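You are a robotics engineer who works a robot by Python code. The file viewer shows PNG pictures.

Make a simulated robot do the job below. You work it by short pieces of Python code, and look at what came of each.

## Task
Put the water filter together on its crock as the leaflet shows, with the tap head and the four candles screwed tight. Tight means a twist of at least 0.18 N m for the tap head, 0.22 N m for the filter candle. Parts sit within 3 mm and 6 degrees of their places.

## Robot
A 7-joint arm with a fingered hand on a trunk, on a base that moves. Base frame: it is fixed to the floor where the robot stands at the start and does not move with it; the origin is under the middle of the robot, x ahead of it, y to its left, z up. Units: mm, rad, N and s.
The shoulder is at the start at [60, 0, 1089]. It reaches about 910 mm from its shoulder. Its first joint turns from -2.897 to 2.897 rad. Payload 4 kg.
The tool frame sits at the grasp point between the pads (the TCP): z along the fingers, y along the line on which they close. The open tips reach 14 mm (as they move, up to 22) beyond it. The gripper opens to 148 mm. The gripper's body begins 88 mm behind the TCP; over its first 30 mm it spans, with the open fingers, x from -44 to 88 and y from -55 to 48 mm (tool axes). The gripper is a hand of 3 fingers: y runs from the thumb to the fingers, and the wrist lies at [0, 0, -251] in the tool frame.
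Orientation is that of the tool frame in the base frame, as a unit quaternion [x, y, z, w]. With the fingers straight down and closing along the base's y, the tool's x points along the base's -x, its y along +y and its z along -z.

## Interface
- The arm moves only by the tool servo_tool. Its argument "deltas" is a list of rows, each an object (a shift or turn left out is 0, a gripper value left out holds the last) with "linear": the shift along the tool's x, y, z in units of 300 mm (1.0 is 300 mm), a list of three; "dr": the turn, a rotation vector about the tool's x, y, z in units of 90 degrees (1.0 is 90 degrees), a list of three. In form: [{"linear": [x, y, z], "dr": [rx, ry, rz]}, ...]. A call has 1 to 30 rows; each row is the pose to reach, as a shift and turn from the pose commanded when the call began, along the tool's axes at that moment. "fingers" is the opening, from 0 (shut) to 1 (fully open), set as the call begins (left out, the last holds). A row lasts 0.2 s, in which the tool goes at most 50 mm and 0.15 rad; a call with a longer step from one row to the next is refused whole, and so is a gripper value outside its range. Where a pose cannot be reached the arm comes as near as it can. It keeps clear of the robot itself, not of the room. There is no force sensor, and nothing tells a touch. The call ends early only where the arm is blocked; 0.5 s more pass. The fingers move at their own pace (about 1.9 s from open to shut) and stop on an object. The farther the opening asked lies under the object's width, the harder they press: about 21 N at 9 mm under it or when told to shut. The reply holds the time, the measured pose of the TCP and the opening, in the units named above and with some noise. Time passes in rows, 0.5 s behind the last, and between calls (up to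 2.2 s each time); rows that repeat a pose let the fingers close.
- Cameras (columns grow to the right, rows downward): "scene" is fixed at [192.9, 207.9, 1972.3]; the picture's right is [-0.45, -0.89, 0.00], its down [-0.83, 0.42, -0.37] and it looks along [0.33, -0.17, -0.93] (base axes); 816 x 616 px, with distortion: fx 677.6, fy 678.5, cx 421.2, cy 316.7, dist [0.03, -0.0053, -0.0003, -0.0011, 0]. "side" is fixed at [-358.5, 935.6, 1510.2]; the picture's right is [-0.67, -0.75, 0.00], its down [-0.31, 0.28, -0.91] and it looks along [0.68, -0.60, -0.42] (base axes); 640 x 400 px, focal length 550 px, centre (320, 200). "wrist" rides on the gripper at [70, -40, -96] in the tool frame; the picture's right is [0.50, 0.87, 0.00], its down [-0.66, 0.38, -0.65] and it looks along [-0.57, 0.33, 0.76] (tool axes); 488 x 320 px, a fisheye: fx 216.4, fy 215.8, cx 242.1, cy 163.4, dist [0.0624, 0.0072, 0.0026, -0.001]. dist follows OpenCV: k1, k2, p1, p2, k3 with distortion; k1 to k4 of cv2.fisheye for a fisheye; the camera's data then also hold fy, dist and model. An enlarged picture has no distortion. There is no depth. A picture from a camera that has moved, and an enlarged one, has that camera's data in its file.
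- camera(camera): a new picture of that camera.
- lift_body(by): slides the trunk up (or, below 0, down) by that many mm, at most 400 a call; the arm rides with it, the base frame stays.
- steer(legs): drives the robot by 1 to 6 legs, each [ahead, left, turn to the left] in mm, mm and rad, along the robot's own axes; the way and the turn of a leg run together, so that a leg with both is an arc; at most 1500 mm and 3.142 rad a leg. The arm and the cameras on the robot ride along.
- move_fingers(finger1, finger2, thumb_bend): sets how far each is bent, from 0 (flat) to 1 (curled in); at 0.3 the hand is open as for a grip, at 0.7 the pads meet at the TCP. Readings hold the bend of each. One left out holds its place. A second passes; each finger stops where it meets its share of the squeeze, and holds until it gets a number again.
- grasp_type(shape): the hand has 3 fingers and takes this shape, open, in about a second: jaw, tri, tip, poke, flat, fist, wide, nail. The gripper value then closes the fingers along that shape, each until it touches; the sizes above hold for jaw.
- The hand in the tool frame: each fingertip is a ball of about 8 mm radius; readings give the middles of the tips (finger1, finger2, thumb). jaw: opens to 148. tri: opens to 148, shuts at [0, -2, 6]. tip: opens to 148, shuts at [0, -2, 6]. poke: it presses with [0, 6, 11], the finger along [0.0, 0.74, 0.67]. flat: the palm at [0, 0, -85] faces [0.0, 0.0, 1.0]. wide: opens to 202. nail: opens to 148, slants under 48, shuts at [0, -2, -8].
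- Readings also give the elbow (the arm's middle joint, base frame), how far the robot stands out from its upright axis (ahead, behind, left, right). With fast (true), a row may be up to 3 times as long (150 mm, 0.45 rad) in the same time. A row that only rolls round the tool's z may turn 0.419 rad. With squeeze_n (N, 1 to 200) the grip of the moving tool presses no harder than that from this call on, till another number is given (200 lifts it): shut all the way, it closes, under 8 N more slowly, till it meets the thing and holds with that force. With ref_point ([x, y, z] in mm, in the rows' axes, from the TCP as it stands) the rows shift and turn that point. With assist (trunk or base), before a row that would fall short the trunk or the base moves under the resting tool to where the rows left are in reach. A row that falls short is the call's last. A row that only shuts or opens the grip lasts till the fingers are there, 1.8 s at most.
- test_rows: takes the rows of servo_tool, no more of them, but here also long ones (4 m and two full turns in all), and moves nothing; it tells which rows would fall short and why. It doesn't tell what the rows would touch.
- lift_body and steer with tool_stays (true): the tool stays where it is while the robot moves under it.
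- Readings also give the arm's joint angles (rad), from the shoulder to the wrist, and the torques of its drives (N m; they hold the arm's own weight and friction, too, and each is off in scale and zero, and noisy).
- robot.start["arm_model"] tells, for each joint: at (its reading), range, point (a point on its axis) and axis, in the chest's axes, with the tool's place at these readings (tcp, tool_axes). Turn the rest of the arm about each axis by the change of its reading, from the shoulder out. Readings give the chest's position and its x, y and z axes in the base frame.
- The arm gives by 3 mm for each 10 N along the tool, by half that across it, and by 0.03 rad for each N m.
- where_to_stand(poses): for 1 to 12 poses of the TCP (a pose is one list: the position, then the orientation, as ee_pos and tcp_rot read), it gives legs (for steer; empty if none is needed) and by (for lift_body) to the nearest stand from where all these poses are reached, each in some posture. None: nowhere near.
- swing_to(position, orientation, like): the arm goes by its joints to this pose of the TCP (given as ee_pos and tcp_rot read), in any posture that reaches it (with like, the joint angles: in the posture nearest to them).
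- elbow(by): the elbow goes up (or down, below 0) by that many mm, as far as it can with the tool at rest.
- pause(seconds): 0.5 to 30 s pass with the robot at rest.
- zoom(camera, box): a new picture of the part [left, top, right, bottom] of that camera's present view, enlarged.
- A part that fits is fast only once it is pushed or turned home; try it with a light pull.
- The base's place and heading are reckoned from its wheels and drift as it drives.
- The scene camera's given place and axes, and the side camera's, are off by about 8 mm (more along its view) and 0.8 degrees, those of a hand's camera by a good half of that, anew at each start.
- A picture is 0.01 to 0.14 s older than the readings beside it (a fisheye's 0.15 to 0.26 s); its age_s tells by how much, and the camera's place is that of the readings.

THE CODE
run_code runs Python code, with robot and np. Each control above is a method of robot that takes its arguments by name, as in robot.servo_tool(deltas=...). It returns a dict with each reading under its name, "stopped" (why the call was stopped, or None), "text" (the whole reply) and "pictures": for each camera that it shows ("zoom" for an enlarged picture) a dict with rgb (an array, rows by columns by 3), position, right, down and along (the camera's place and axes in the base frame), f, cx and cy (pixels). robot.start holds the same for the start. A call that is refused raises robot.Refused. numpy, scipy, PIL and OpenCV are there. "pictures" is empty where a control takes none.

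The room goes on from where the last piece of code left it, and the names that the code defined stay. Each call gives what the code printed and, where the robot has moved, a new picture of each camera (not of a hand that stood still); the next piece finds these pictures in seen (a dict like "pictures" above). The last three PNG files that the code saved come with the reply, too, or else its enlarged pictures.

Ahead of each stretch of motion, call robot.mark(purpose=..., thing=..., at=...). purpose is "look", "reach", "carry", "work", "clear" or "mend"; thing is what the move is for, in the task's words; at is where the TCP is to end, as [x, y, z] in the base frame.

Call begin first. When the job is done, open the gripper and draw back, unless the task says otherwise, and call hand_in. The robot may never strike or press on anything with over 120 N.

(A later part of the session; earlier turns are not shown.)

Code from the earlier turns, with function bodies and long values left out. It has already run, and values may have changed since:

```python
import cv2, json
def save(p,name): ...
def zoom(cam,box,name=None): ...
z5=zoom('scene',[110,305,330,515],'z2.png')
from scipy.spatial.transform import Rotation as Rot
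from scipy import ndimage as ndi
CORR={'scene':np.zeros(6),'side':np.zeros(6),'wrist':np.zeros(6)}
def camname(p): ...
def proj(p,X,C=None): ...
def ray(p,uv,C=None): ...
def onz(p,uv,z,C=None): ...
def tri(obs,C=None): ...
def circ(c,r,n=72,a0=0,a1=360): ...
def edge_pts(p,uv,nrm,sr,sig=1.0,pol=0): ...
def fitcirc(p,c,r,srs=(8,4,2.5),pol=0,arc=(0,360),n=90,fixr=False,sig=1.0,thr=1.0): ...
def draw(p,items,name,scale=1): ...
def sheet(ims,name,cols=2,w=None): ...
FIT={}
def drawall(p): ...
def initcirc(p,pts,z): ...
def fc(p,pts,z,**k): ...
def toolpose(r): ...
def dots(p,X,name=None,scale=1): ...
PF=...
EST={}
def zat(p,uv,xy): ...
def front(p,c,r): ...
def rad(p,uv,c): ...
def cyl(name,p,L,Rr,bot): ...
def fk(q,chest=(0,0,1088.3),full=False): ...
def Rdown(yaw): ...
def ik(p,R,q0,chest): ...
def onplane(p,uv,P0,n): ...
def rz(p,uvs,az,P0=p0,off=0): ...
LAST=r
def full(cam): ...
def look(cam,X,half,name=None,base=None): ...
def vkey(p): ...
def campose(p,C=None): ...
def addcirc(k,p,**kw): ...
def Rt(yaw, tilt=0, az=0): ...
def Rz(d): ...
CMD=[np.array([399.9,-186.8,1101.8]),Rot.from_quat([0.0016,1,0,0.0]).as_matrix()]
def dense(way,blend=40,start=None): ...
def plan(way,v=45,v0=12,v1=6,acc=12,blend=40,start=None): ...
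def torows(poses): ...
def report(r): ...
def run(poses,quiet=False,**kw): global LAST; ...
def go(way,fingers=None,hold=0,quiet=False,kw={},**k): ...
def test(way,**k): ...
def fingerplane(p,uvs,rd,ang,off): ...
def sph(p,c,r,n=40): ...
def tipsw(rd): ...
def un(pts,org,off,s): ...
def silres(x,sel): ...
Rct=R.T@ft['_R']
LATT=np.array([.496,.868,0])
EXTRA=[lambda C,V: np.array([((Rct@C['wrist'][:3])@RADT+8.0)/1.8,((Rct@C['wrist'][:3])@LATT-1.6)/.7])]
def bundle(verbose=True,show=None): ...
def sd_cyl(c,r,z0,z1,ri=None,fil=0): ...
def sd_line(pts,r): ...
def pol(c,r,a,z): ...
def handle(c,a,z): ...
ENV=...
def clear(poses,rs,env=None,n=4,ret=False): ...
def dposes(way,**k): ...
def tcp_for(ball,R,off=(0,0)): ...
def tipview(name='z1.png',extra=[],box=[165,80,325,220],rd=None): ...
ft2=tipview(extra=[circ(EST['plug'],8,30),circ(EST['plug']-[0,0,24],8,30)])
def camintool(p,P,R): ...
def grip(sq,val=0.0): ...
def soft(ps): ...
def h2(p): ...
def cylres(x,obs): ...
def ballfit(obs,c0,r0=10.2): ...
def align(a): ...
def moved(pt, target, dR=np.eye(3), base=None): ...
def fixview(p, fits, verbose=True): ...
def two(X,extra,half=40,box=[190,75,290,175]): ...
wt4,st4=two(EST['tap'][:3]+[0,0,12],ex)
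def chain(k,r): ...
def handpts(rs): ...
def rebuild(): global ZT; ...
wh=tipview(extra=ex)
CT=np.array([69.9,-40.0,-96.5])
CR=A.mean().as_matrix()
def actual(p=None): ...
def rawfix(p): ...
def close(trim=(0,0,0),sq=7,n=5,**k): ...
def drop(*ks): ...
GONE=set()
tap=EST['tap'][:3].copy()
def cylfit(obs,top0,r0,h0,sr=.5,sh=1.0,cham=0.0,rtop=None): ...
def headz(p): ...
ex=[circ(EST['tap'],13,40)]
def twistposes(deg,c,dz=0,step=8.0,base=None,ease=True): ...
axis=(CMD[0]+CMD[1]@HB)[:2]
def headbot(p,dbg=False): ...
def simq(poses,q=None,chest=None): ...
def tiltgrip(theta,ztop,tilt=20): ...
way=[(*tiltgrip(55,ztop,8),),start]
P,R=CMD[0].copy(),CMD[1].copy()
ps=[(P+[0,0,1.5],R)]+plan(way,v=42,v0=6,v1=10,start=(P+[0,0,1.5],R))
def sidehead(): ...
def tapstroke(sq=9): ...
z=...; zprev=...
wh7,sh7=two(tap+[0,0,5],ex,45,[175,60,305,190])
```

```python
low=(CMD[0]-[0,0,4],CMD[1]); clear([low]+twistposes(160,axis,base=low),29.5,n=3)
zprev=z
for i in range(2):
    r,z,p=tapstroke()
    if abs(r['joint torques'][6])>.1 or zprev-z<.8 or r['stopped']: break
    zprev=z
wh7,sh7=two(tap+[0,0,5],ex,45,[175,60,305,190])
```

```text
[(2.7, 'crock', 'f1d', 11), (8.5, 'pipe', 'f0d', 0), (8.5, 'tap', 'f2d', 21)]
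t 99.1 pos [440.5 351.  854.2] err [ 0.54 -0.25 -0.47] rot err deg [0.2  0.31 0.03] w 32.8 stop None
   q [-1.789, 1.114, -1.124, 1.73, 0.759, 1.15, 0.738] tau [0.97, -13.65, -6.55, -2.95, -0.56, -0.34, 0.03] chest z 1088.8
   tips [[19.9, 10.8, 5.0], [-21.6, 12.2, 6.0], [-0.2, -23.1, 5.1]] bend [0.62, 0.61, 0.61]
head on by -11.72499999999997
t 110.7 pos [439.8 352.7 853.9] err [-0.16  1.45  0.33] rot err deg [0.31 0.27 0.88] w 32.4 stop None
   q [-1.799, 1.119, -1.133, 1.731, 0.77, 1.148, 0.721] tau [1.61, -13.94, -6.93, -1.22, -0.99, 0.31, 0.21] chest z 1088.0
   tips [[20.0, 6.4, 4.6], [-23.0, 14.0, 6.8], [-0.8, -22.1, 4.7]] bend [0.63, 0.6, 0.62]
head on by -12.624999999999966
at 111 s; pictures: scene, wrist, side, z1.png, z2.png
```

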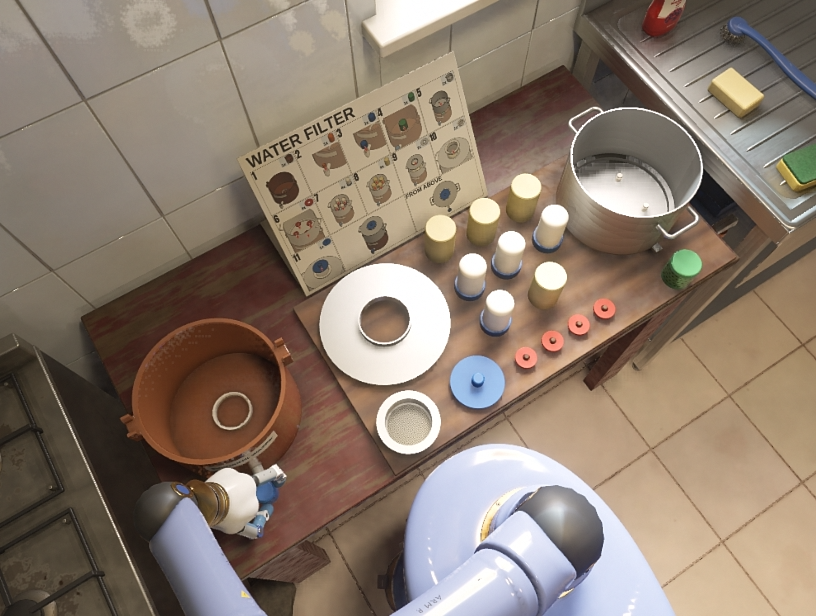

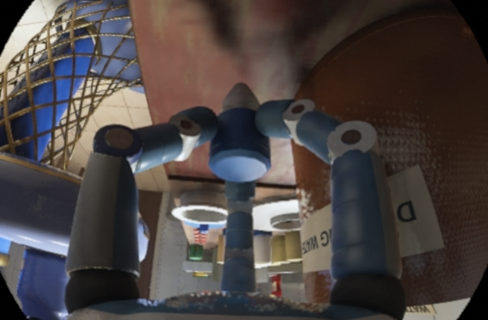

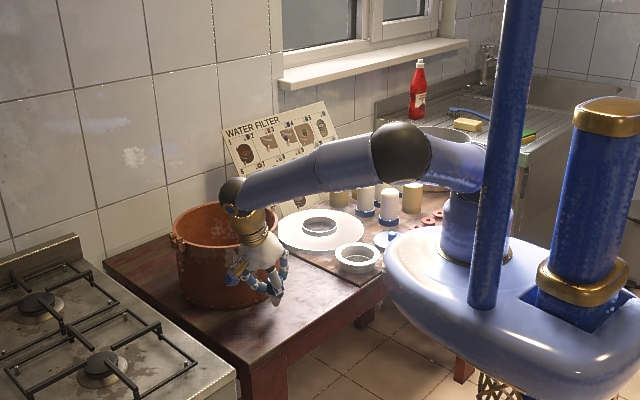

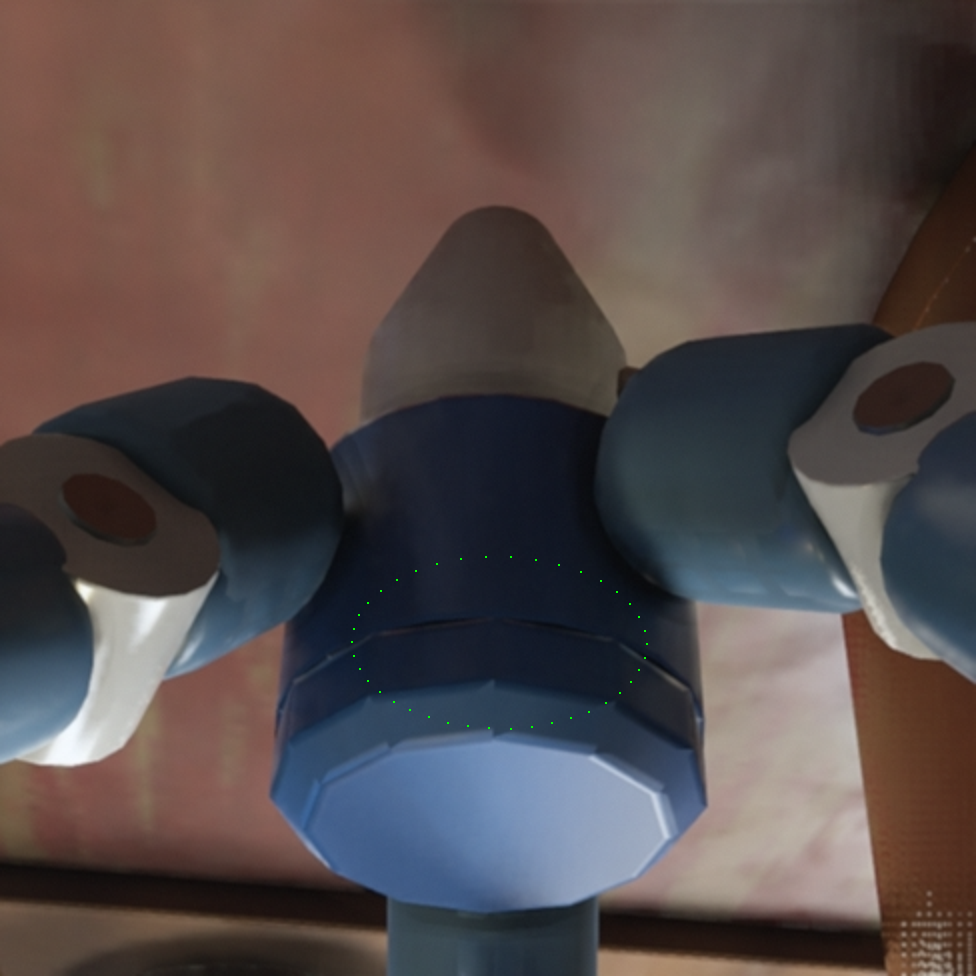

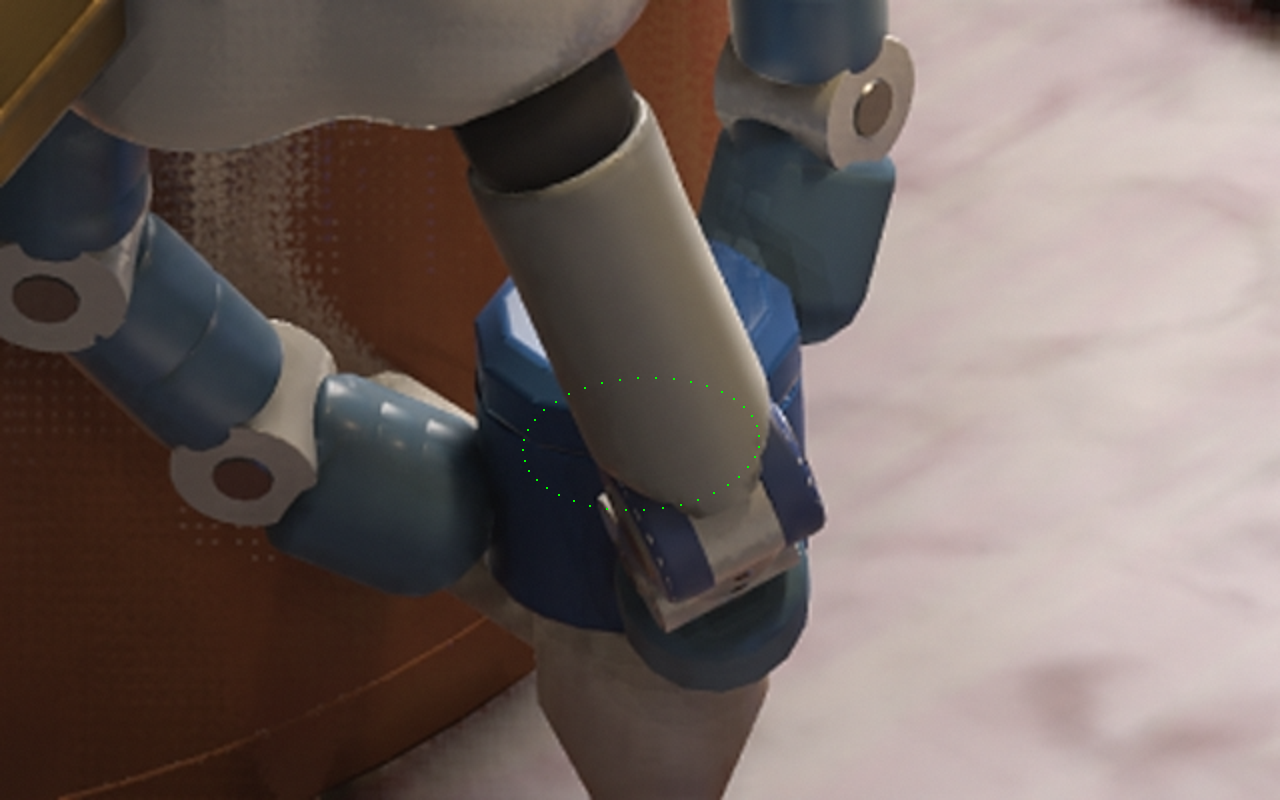

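```python
P,R=CMD[0].copy(),CMD[1].copy()
run([(P,R),(P,R)]+twistposes(45,axis,dz=0.3),fingers=43/148,quiet=True)
r=run([(CMD[0].copy(),CMD[1].copy())],fingers=0.0,squeeze_n=15)
r=run(twistposes(-24,axis,step=5)); print(sidehead()[0])
wh8,sh8=two(tap+[0,0,5],ex,45,[175,60,305,190])
```

```text
t 115.5 pos [439.  350.2 853.4] err [ 0.97  0.54 -0.47] rot err deg [-0.04  0.25  0.12] w 32.4 stop None
   q [-1.908, 0.942, -1.044, 1.977, 0.679, 0.724, 0.063] tau [0.18, -13.73, -6.24, -3.66, -0.41, -0.38, -0.05] chest z 1087.9
   tips [[20.6, 10.9, 4.8], [-21.6, 11.7, 6.8], [0.0, -23.0, 5.7]] bend [0.62, 0.61, 0.61]
t 117.1 pos [437.8 352.1 853.4] err [-1.1   1.4  -0.47] rot err deg [-0.16  0.34  0.55] w 31.8 stop None
   q [-1.869, 1.059, -1.11, 1.838, 0.726, 0.974, 0.414] tau [0.79, -13.9, -6.16, -1.78, -0.54, 0.34, 0.29] chest z 1087.3
   tips [[21.2, 6.8, 4.6], [-19.6, 16.1, 6.3], [0.0, -23.0, 5.7]] bend [0.63, 0.61, 0.62]
-12.599999999999966
at 117 s; pictures: scene, wrist, side, z1.png, z2.png
```

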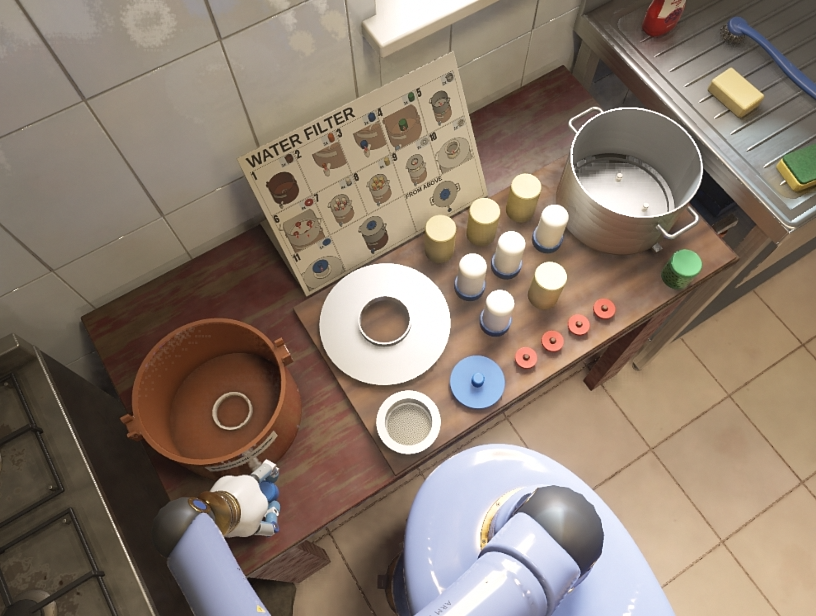

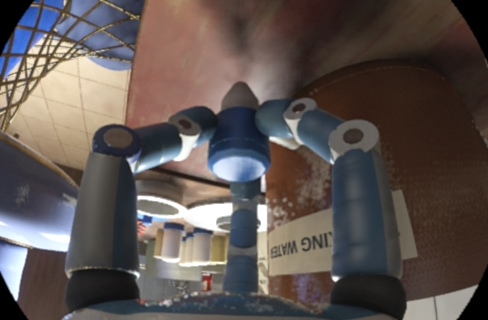

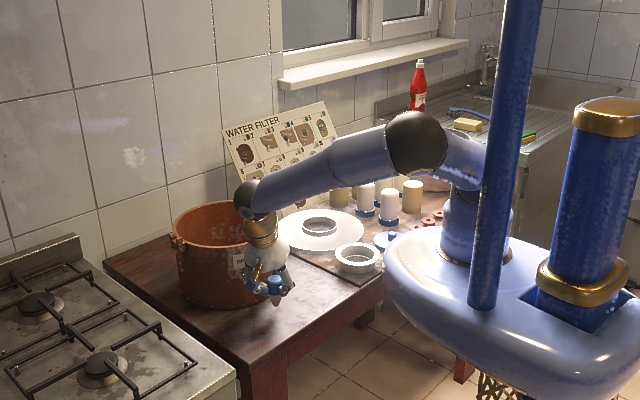

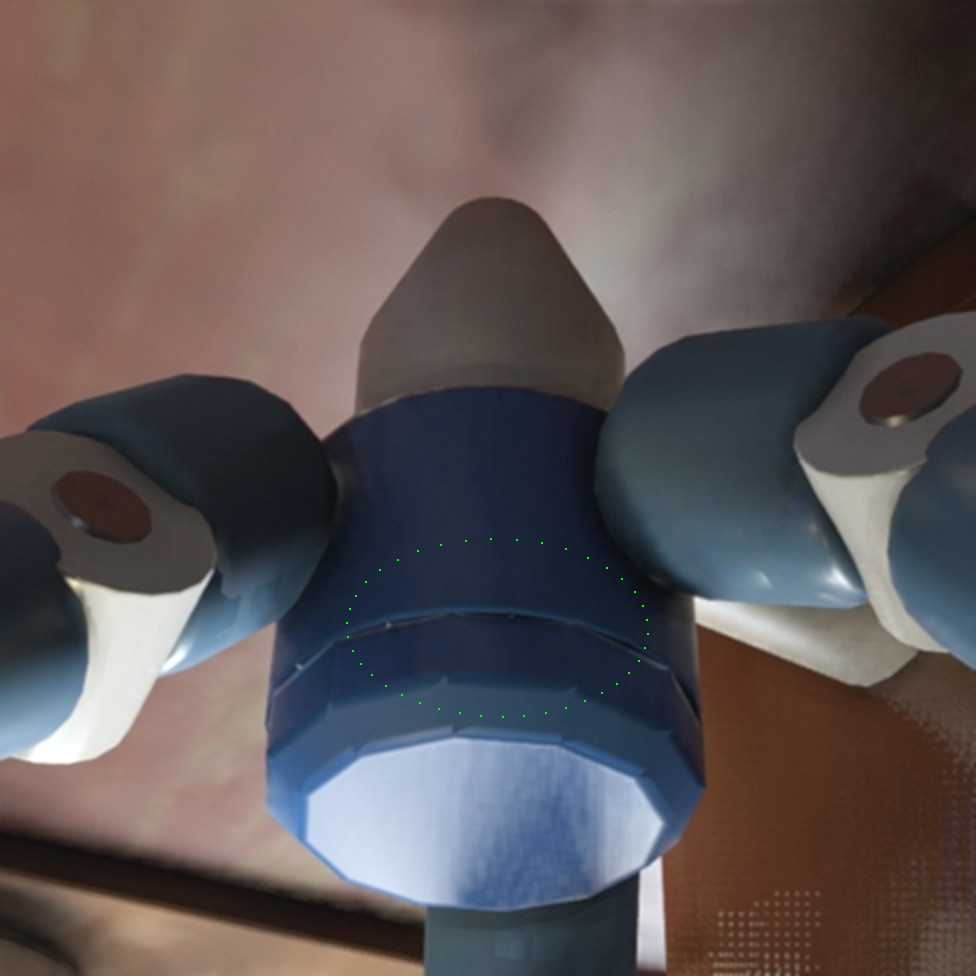

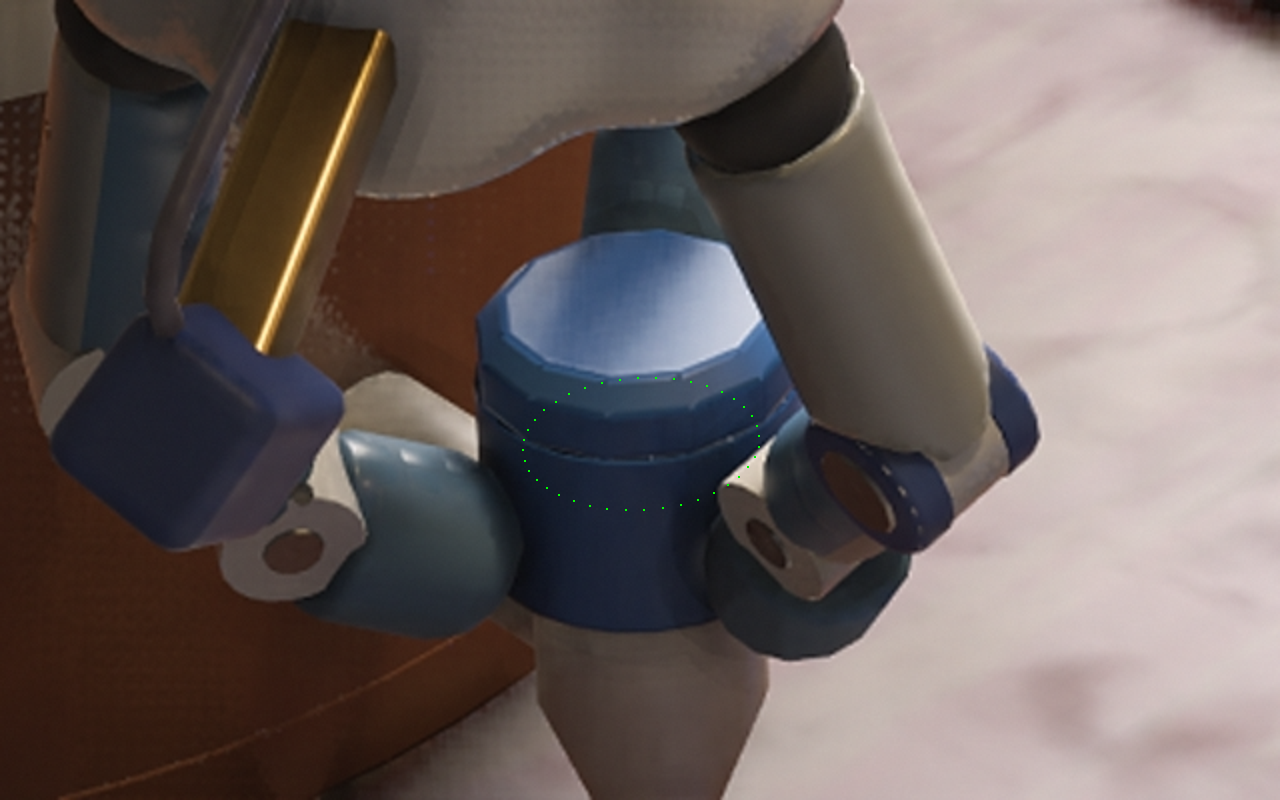

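```python
zr=look('scene',(609,355,790),50)
cr=EST['crock'][:3]
print('ring z by centre',zat(z5,proj(z5,fc(z5,[(384,308),(501,308),(443,252),(443,365)],800,pol=-1)['c']),cr))
print('floor edge',[round(zat(z5,uv,onz(z5,uv,783)[:2]),1) for uv in [(262,330)]],[np.hypot(*(onz(z5,(262,335),z)-cr)[:2]).round(1) for z in (775,780,785,790)],[np.hypot(*(onz(z5,(430,141),z)-cr)[:2]).round(1) for z in (775,780,785,790)])
draw(zr,[circ((cr[0],cr[1],796),34,60),(circ((cr[0],cr[1],796),29,60),(0,255,255)),(circ((cr[0],cr[1],783),29,60),(255,0,0))],'z1.png')
ENV['headon']=sd_cyl(tap,18,825,tap[2]+17.5)
Rg=Rdown(-85); gg=EST['green']+[0,0,-12+10]
P,R=CMD[0].copy(),CMD[1].copy()
way=[(P+[-1,0,38],R,18),((440,260,950),Rt(-70,8,130),70),((490,-150,985),Rdown(-75),100),(gg+[-25,10,135],Rg,50),(gg+[0,0,50],Rg,25),(gg,Rg)]
D=dposes(way); clear(D[:3],29.5); clear(D[2:],43,n=6)
ps=soft(plan(way,v=48,v0=5,v1=2,acc=11)); print(len(ps)); Q=simq(ps); print(Q[-1])
```

```text
ring z by centre 795.7955027513995
floor edge [np.float64(783.0)] [np.float64(112.9), np.float64(111.2), np.float64(109.6), np.float64(107.9)] [np.float64(115.2), np.float64(113.2), np.float64(111.2), np.float64(109.2)]
[(2.7, 'headon', 'f1d', 0), (8.5, 'tap', 'f2d', 0), (15.5, 'pipe', 'f0d', 0), (24.3, 'crock', 'f1d', 0)]
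[(5.1, 'h1', 'f1p', 58), (7.2, 'green', 'f2d', 58), (16.4, 'headon', 'f0d', 0), (22.7, 'crock', 'f0d', 1), (23.1, 'pot', 'box', 58), (30.3, 'tap', 'f0d', 0)]
27
q min [-1.91 -1.09 -2.45  1.18 -0.69  0.76 -0.8 ] 
q max [-1.58  1.05 -1.13  2.4   0.71  1.25  0.43  0.01] 
max step [0.11 0.16 0.12 0.19 0.19 0.07 0.18]
[-1.74 -1.09 -2.45  1.18 -0.69  1.1  -0.76  0.  ]
at 117 s; pictures: z1.png
```

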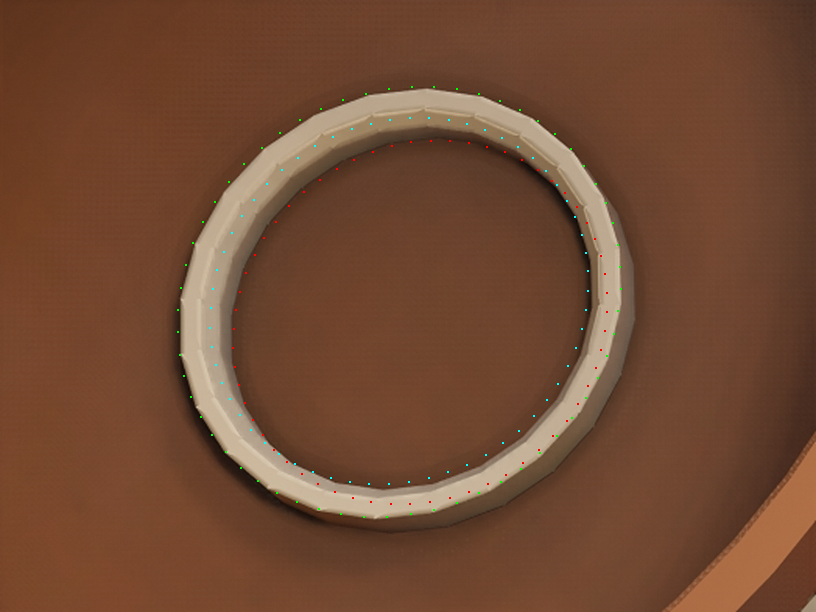

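```python
for yw,tl,az in ((-40,0,0),(-10,0,0),(-30,10,230),(-10,12,250),(-40,14,250)):
    way=[(P+[-1,0,38],R,18),((425,290,950),Rt(yw,tl,az),60),((490,-120,985),Rt(yw*.4-85*.6,tl*.4,az),100),(gg+[-25,10,135],Rg,50),(gg+[0,0,50],Rg,25),(gg,Rg)]
    ps=soft(plan(way,v=48,v0=5,v1=2,acc=11)); print(yw,tl,az,len(ps)); Q=simq(ps); print(Q[-1])
```

```text
-40 0 0 31
q min [-1.91 -1.08 -2.49  1.18 -0.65  0.79 -0.82] 
q max [-1.6   1.05 -1.12  2.38  0.71  1.24  0.43  0.01] 
max step [0.11 0.13 0.16 0.19 0.17 0.07 0.16]
[-1.76 -1.08 -2.49  1.18 -0.65  1.08 -0.78  0.  ]
-10 0 0 34
q min [-1.91 -1.1  -2.43  1.18 -0.71  0.77 -0.91] 
q max [-1.45  1.05 -0.99  2.38  0.71  1.26  0.43  0.01] 
max step [0.11 0.11 0.18 0.19 0.15 0.07 0.15]
[-1.73 -1.1  -2.43  1.18 -0.71  1.1  -0.75  0.  ]
-30 10 230 32
q min [-1.95 -1.15 -2.3   1.18 -0.84  0.58 -0.73] 
q max [-1.35  1.05 -1.13  2.46  0.71  1.3   0.43  0.02] 
max step [0.21 0.16 0.13 0.19 0.25 0.08 0.17]
[-1.67 -1.15 -2.3   1.18 -0.84  1.15 -0.69  0.  ]
-10 12 250 34
q min [-1.95 -1.09 -2.44  1.18 -0.7   0.56 -1.  ] 
q max [-1.28  1.05 -0.99  2.45  0.71  1.26  0.43  0.01] 
max step [0.12 0.11 0.19 0.18 0.17 0.08 0.18]
[-1.73 -1.09 -2.44  1.18 -0.7   1.1  -0.76  0.  ]
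-40 14 250 31
q min [-1.95 -1.12 -2.36  1.18 -0.78  0.56 -0.76] 
q max [-1.34  1.05 -1.12  2.46  0.71  1.28  0.43  0.01] 
max step [0.17 0.15 0.15 0.18 0.23 0.1  0.18]
[-1.7  -1.12 -2.36  1.18 -0.78  1.13 -0.72  0.  ]
at 117 s; pictures: none, as the robot has not moved
```

```python
way1=[(P+[-1,0,38],R,18),((440,315,965),Rt(-80,10,125))]
ps1=plan(way1,v=45,v0=5,v1=20,acc=12); clear(dposes(way1),43,n=4)
Qa=simq(ps1)[-1,:7]
pre=gg+[-20,12,150]
qb,e=ik(pre,Rg,np.array([.9,.8,-.1,1.4,.1,.95,-1.3]),LAST['chest position']); print(qb,e)
arc=[fk(Qa+(qb-Qa)*t,LAST['chest position']) for t in np.linspace(0,1,21)]
print(np.array([a for a,b in arc])[::2].round(0).tolist()); clear(arc,43,n=4)
```

```text
[(15.0, 'headon', 'f1d', 0), (21.7, 'tap', 'f0d', 3), (21.8, 'crock', 'f1d', 0), (24.2, 'pipe', 'f0d', 0)]
q min [-1.92  0.72 -1.3   1.84  0.6   1.    0.2 ] 
q max [-1.88  1.05 -1.13  1.96  0.71  1.06  0.43  0.  ] 
max step [0.02 0.11 0.04 0.05 0.03 0.03 0.09]
[ 0.98  0.73 -0.16  1.18  0.11  1.24 -1.22] 0.003576458191368717
[[440.0, 315.0, 965.0], [503.0, 270.0, 958.0], [557.0, 213.0, 951.0], [602.0, 144.0, 947.0], [635.0, 65.0, 944.0], [654.0, -22.0, 943.0], [655.0, -115.0, 946.0], [638.0, -212.0, 952.0], [600.0, -309.0, 962.0], [539.0, -401.0, 976.0], [456.0, -482.0, 994.0]]
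[(-7.2, 'crock', 'f0d', 4), (13.3, 'pot', 'f1d', 17), (43.1, 'c1', 'f0d', 13), (46.9, 'c2', 'f1d', 13)]
at 117 s; pictures: none, as the robot has not moved
```

```python
way1=[(P+[-1,0,45],R,22),((440,280,1010),Rt(-78,8,125))]
ps1=plan(way1,v=45,v0=4,v1=20,acc=12)
Qa=simq(ps1)[-1,:7]
pre=gg+[-20,12,155]
qb,e=ik(pre,Rg,np.array([.9,.8,-.1,1.4,.1,.95,-1.3]),LAST['chest position'])
arc=[fk(Qa+(qb-Qa)*t,LAST['chest position']) for t in np.linspace(0,1,21)]
o=clear(arc,43,ret=True); print(o[:3]); assert o[0][0]>25
robot.mark(purpose='clear',thing='tap head',at=[440,280,1010])
r=run([(P,R)]+ps1,fingers=70/148)
def swing(p,R,q):
    global LAST
    r=robot.swing_to(position=[float(x) for x in p],orientation=Rot.from_matrix(R).as_quat().tolist(),like=[float(x) for x in q]); LAST=r
    CMD[0],CMD[1]=np.array(p,float),R.copy(); report(r); return r
robot.mark(purpose='reach',thing='green cartridge',at=gg.round().tolist())
r=swing(pre,Rg,qb)
wg=tipview(extra=[circ(EST['green'],26,40)],box=[150,20,330,200])
sq=look('side',tap+[0,0,5],45,'z2.png')
```

```text
q min [-2.01  0.58 -1.45  1.83  0.5   0.99  0.14] 
q max [-1.88  1.05 -1.13  2.01  0.72  1.1   0.43  0.  ] 
max step [0.03 0.12 0.07 0.07 0.04 0.03 0.09]
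[(27.7, 'pot', 'f1d', 17), (39.5, 'crock', 'f0d', 4), (59.7, 'h1', 'f1d', 18)]
t 120.2 pos [ 439.2  280.4 1008.9] err [-0.8  0.4 -1.1] rot err deg [ 0.34  0.18 -0.12] w 69.5 stop None
   q [-2.012, 0.585, -1.447, 2.014, 0.504, 1.098, 0.134] tau [0.4, -7.71, -3.96, -5.07, -0.11, 0.05, -0.02] chest z 1087.8
   tips [[36.5, 21.3, 6.0], [-36.6, 22.4, 6.2], [0.1, -42.9, 6.2]] bend [0.51, 0.51, 0.51]
t 125.0 pos [ 455.9 -483.1  999.5] err [ 0.2  -0.68  0.16] rot err deg [0.   0.   0.19] w 69.6 stop None
   q [0.977, 0.723, -0.15, 1.173, 0.103, 1.251, -1.216] tau [-0.32, -16.84, -0.74, -5.78, -0.13, -0.03, 0.03] chest z 1089.0
   tips [[36.5, 21.3, 6.0], [-37.7, 20.8, 6.5], [0.1, -42.9, 6.2]] bend [0.51, 0.51, 0.51]
at 125 s; pictures: scene, wrist, side, z1.png, z2.png
```

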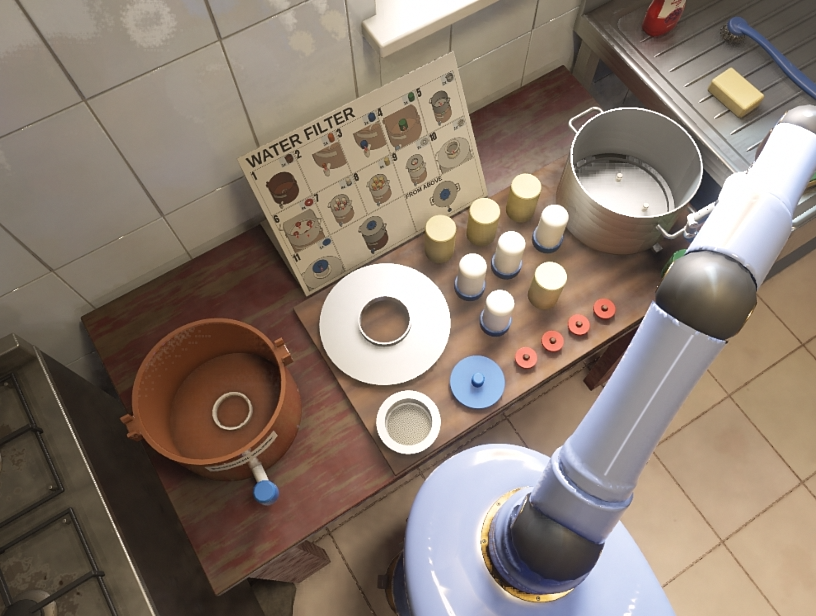

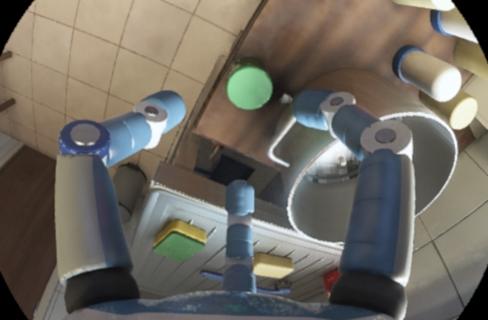

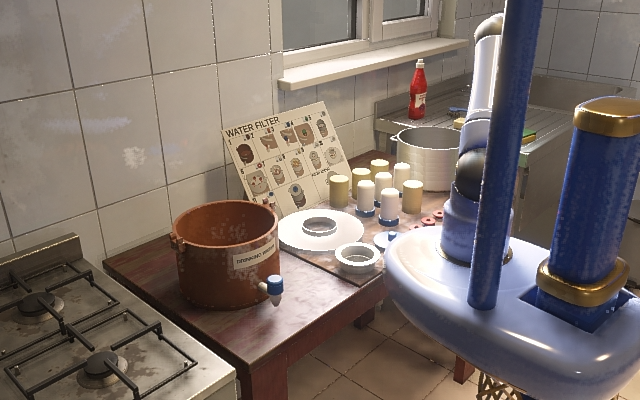

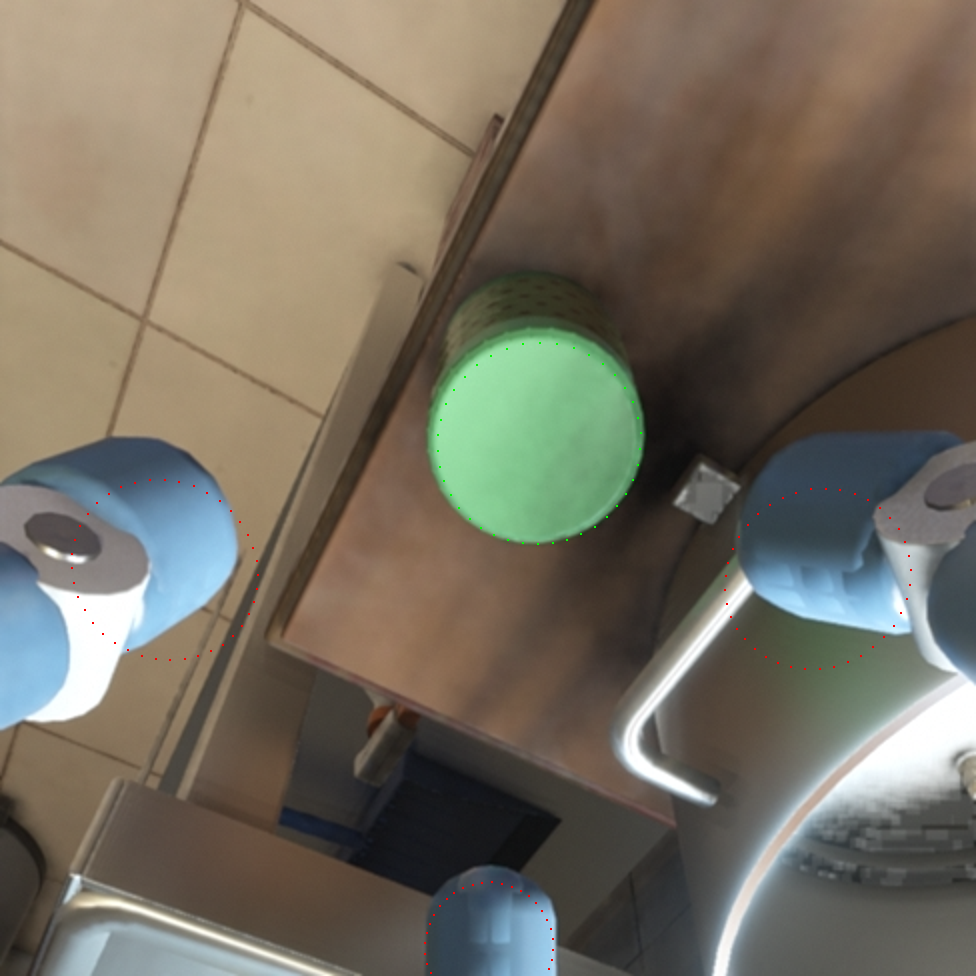

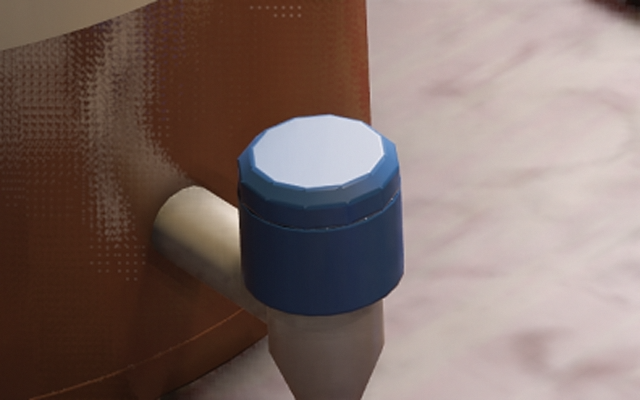

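```python
PF['green'].append((wg,h2((536,437)),1.5))
wp=zoom('wrist',[270,90,470,260],'z1.png')
fp=addcirc('pot',wp,pol=-1,srs=(5,3,2),n=150); FIT['pot'].append(fp)
bundle(show=['green','pot','crock','tap'])
hz=EST['pot'][2]-30
draw(wp,[fp],'z1.png',2)
print('handle bar',onz(wg,h2([(745,572),(632,720),(640,765),(710,797)]),hz)-EST['green'])
print('lug',onz(wg,h2([(702,459),(740,490),(712,523),(674,501)]),802.5))
```

```text
pot wrist d [-1.47  1.1 ] dr 0.69 frac 0.71 rms 0.38
cost 73.1 wrist offset in tool [-5.59  5.38  1.5 ]
scene [ 5.55  2.85 13.01] [ 0.77  0.27 -0.09] sd [1.8  2.11 1.34] [0.1  0.08 0.07]
side [3.03 6.61 2.92] [-0.04 -0.05  0.17] sd [1.94 1.36 2.09] [0.05 0.08 0.06]
wrist [1.86 4.73 6.06] [ 0.66 -0.19 -0.3 ] sd [0.51 0.47 0.4 ] [0.08 0.09 0.09]
pot [ 663.56 -476.46  934.88  118.11] [0.99 0.85 0.47 0.22]
crock [608.2  356.02 934.5  117.86] [1.05 1.06 0.6  0.23]
tap [440.34 348.72 842.62  12.98] [0.85 0.92 0.6  0.07]
green [ 474.91 -492.41  847.42] [1.03 1.12 1.41]
handle bar [[ 39.34  19.51  57.46]
 [ 45.05 -24.27  57.46]
 [ 55.6  -33.66  57.46]
 [ 76.88 -31.25  57.46]]
lug [[ 530.15 -481.1   802.5 ]
 [ 546.41 -481.5   802.5 ]
 [ 546.89 -494.52  802.5 ]
 [ 532.2  -496.03  802.5 ]]
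at 125 s; pictures: z1.png
```

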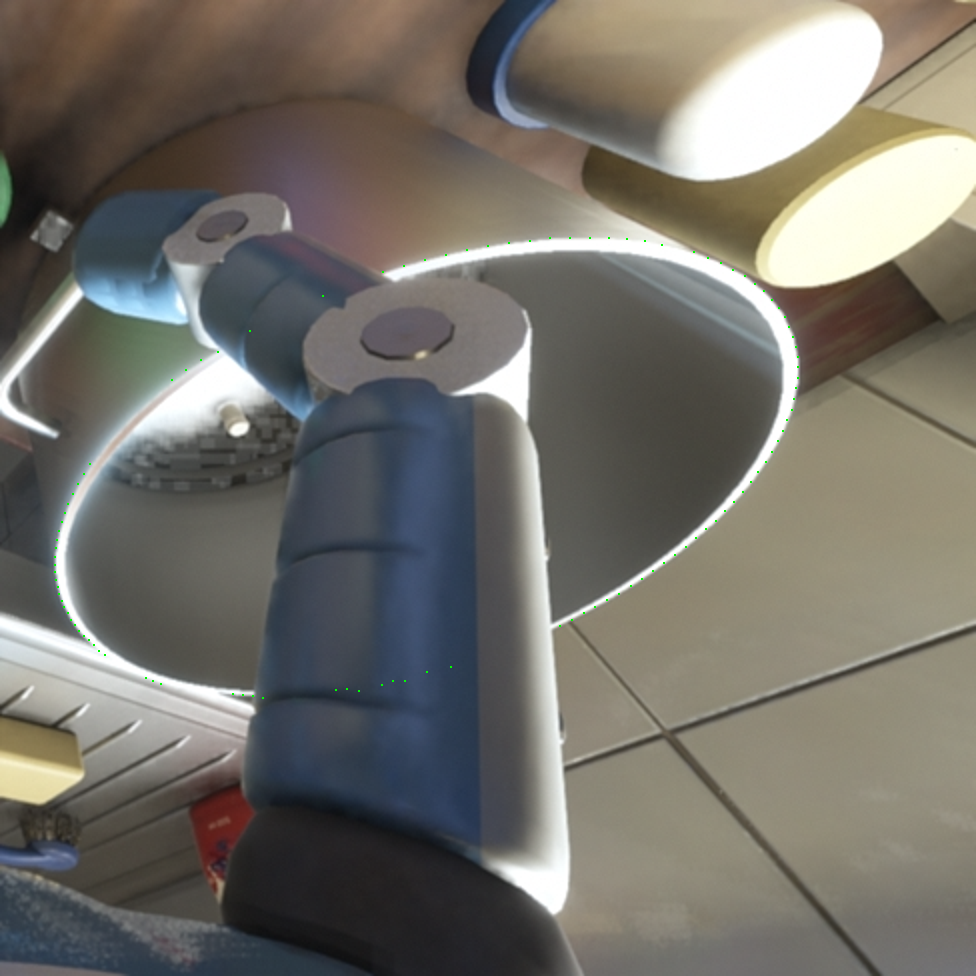

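```python
def rebuild2():
    keep={k:v for k,v in ENV.items() if k in EXTRAENV}
    rebuild()
    for k in GONE: ENV.pop(k,None)
    ENV.update(keep)
EXTRAENV={'headon'}; rebuild2()
gg=EST['green']+[0,0,-2.5]
way=[(gg+[-3,0,55],Rg,25),(gg,Rg)]; clear(dposes(way),43,n=4)
r=run(soft(plan(way,v=36,v0=10,v1=2,acc=9)))
wg2=tipview(extra=[circ(EST['green'],26,40),circ(EST['green']-[0,0,61],28,40)],box=[150,60,330,240])
```

```text
[(4.9, 'h1', 'f1p', 60), (7.2, 'green', 'f2d', 60), (23.3, 'pot', 'box', 60), (39.7, 'tray', 'f0d', 60)]
t 127.0 pos [ 475.5 -492.9  844.9] err [ 0.59 -0.49 -0.02] rot err deg [-0.08  0.08  0.27] w 69.6 stop None
   q [0.972, 0.976, -0.122, 1.196, 0.12, 0.976, -1.203] tau [0.13, -18.55, -0.51, -5.19, -0.05, -0.03, 0.0] chest z 1089.0
   tips [[36.5, 21.3, 6.0], [-37.7, 20.8, 6.5], [0.1, -42.9, 6.2]] bend [0.51, 0.51, 0.51]
at 127 s; pictures: scene, wrist, side, z1.png
```

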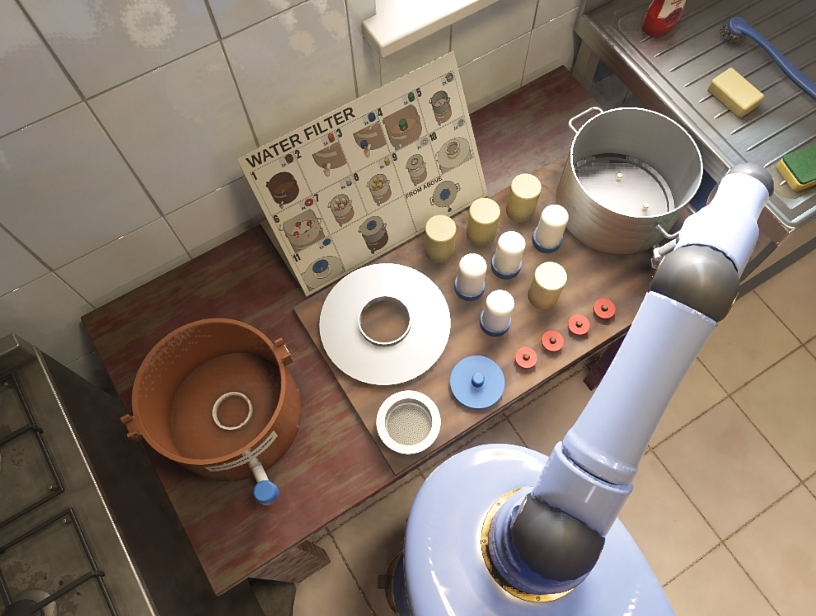

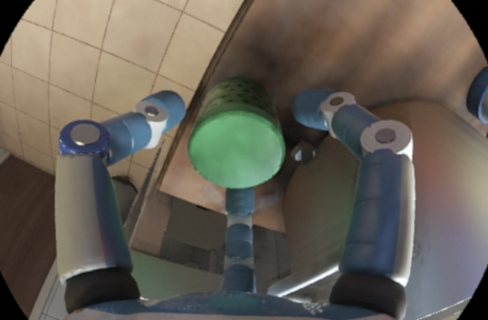

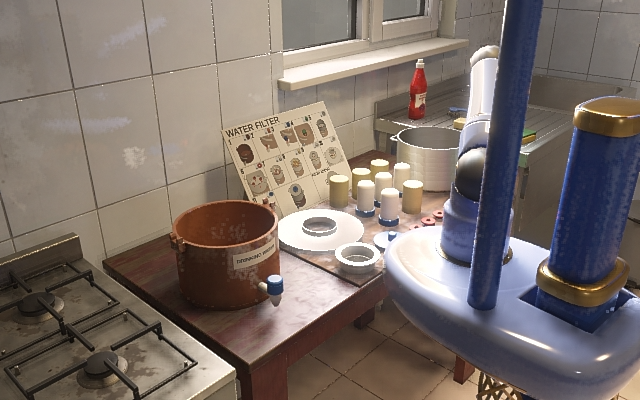

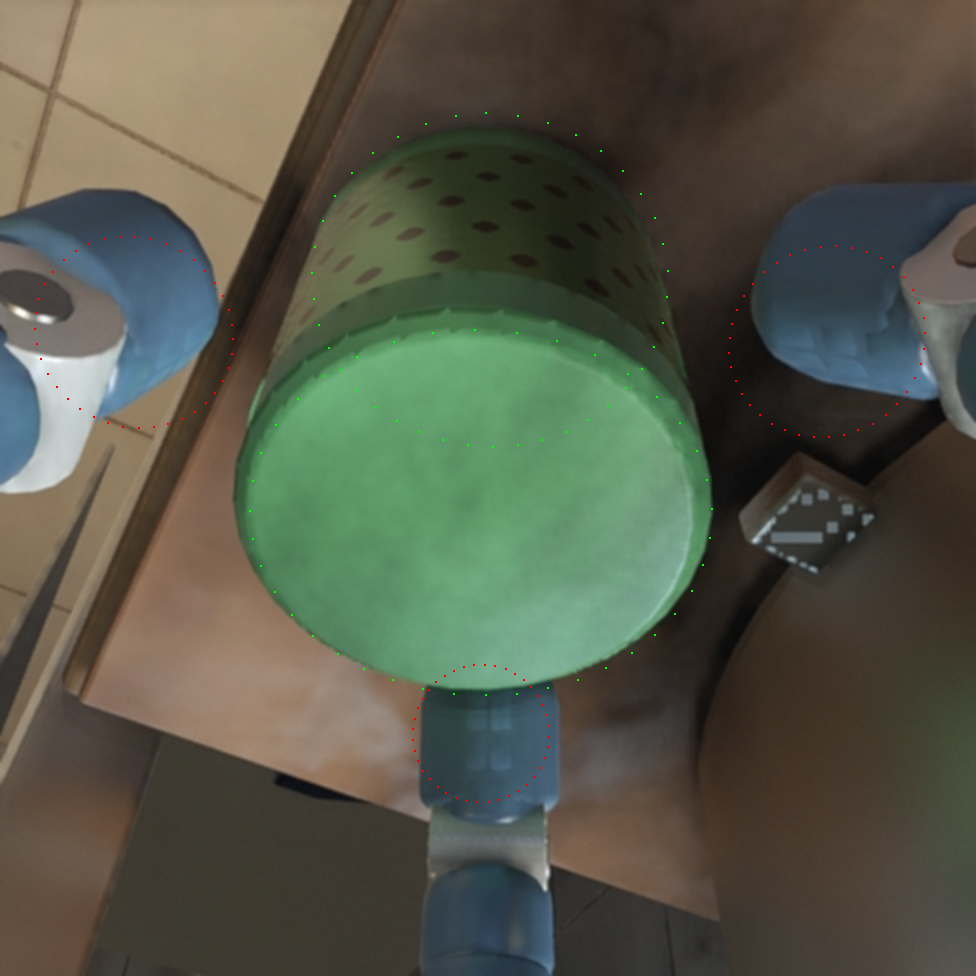

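```python
FIT['pot'].pop()
def camdir(p,uv): return np.array([(uv[0]-p['cx'])/p['f'],(uv[1]-p['cy'])/p['f'],1.0])
def toolray(d,C):
    c=C['wrist']; return CT+CR@c[:3], CR@Rot.from_rotvec(c[3:]).as_matrix()@d
MID=[camdir(wh,h2((454,700))),camdir(ft2,h2((456,680))),camdir(wg2,h2((489,740))),camdir(wt4,h2((488,930)))]
def midres(C,V):
    out=[]
    for d in MID:
        o,v=toolray(d,C); X=o+v*(5-o[2])/v[2]; out.append(X@LATT/.5)
    return np.array(out)
EXTRA[:]=[lambda C,V: np.array([((Rct@C['wrist'][:3])[2]-1.5)/.1]),midres]
bundle(show=['green','pot','crock','tap','w4']); print(midres(CORR,None)*.5)
rebuild2()
r=close(CMD[1]@(LATT*-1.4),7.5,4)
```

```text
cost 67.4 wrist offset in tool [-5.73  4.99  1.5 ]
scene [ 5.78  1.47 12.8 ] [ 0.72  0.26 -0.09] sd [1.81 2.16 1.37] [0.1  0.08 0.05]
side [3.15 5.49 2.84] [-0.08 -0.05  0.16] sd [1.71 1.39 2.09] [0.05 0.06 0.05]
wrist [1.45 4.67 6.01] [ 0.63 -0.17 -0.28] sd [0.28 0.48 0.42] [0.09 0.08 0.07]
w4 [ 478.63 -332.71  796.75   19.87] [0.69 0.34 0.44 0.04]
pot [ 664.1  -477.15  934.44  118.03] [0.97 0.63 0.53 0.22]
crock [608.49 355.77 934.6  117.87] [0.95 0.9  0.61 0.23]
tap [440.52 348.49 842.77  12.97] [0.72 0.83 0.61 0.07]
green [ 474.74 -492.46  847.62] [1.05 1.18 1.51]
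[-0.18  0.06 -0.01  0.06]
t 128.3 pos [ 475.5 -493.   847.2] err [1.74 0.2  2.28] rot err deg [-0.08  0.08  0.19] w 50.2 stop None
   q [0.974, 0.974, -0.122, 1.197, 0.12, 0.976, -1.206] tau [0.29, -17.9, -0.77, -5.56, -0.09, -0.01, 0.0] chest z 1089.0
   tips [[29.3, 15.6, 5.8], [-29.6, 17.4, 6.3], [0.8, -33.0, 5.8]] bend [0.57, 0.55, 0.56]
at 128 s; pictures: scene, wrist, side
```

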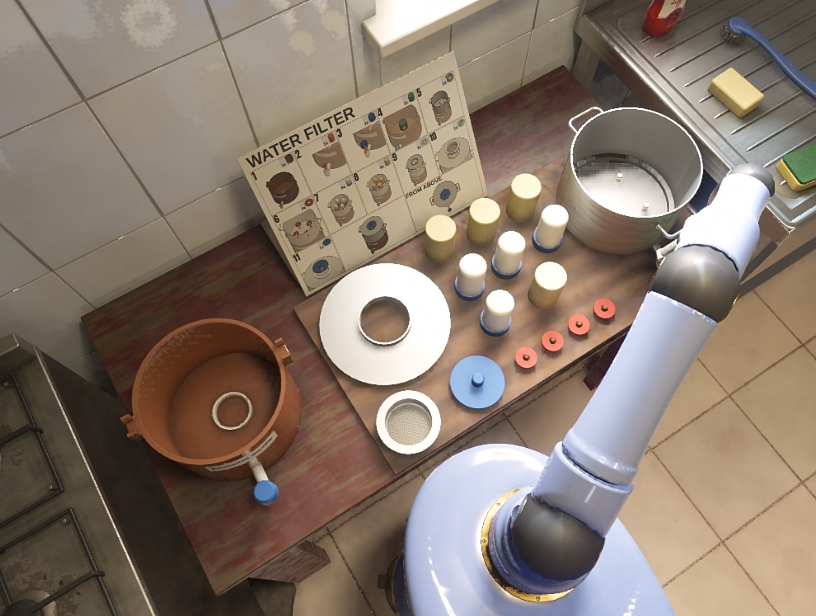

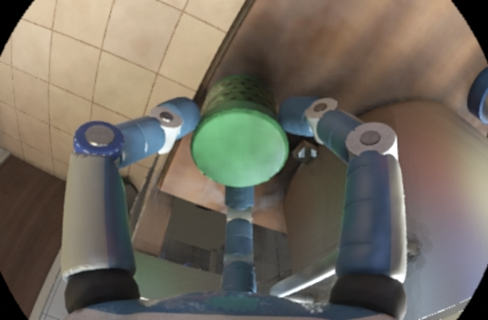

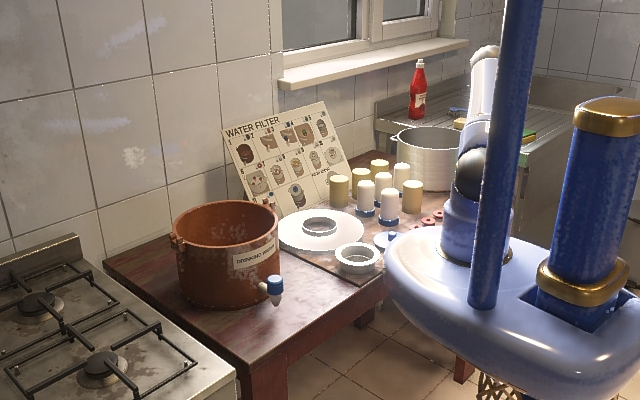

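```python
drop('green')
cr=EST['crock'][:3].copy(); P,R=CMD[0].copy(),CMD[1].copy()
def carried(poses,r,z0,z1,env=None,n=3):
    # clearance of a carried cylinder (radius r, from z0 to z1 along the tool's z)
    pts=np.vstack([circ((0,0,z),r,24) for z in np.linspace(z0,z1,5)]+[circ((0,0,z1),r/2,8)])
    X=np.array([p+pts@R.T for p,R in poses]); out=sorted((round(float(f(X).min()),1),k) for k,f in (env or ENV).items()); print('carried',out[:n])
R2=Rdown(-30); hov=np.array([cr[0],cr[1],890])
way=[(P+[-8,0,75],R,30),((470,-400,990),Rdown(-80),60),((535,0,1020),Rdown(-55),120),((cr[0],cr[1],1025),R2,60),(hov,R2)]
D=dposes(way); clear(D,33.5); carried(D[3:],28,-2,60)
ps=soft(plan(way,v=48,v0=6,v1=2,acc=12)); print(len(ps))
robot.mark(purpose='carry',thing='green cartridge',at=[round(cr[0]),round(cr[1]),843])
def runlong(ps,**kw):
    assert len(ps)<=30,len(ps)
    return run(ps,**kw)
if len(ps)<=30:
    r=run(ps,fingers=0.0,squeeze_n=12)
    ring=np.array([cr[0],cr[1],795.8,34.0])
    wg3=tipview(extra=[circ(ring,34,60),(circ(ring[:3]+[0,0,35],28,40),(0,255,255))],box=[160,30,320,190])
```

```text
[(6.9, 'h1', 'f1p', 0), (25.0, 'pot', 'box', 0), (39.2, 'tray', 'f0d', 0), (42.8, 'crock', 'f2p', 60)]
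carried [(15.0, 'h1'), (28.5, 'crock'), (50.7, 'pot')]
28
t 134.4 pos [607.8 357.2 888.5] err [-0.69  1.43 -1.5 ] rot err deg [0.03 0.11 0.09] w 49.8 stop None
   q [-0.429, 0.824, 0.394, 1.407, -0.346, 0.981, -0.15] tau [0.19, -17.68, 2.46, -5.52, 0.02, 0.03, -0.01] chest z 1089.0
   tips [[27.2, 15.4, 5.3], [-29.9, 15.9, 5.1], [0.0, -32.6, 6.0]] bend [0.58, 0.56, 0.56]
at 134 s; pictures: scene, wrist, side, z1.png
```

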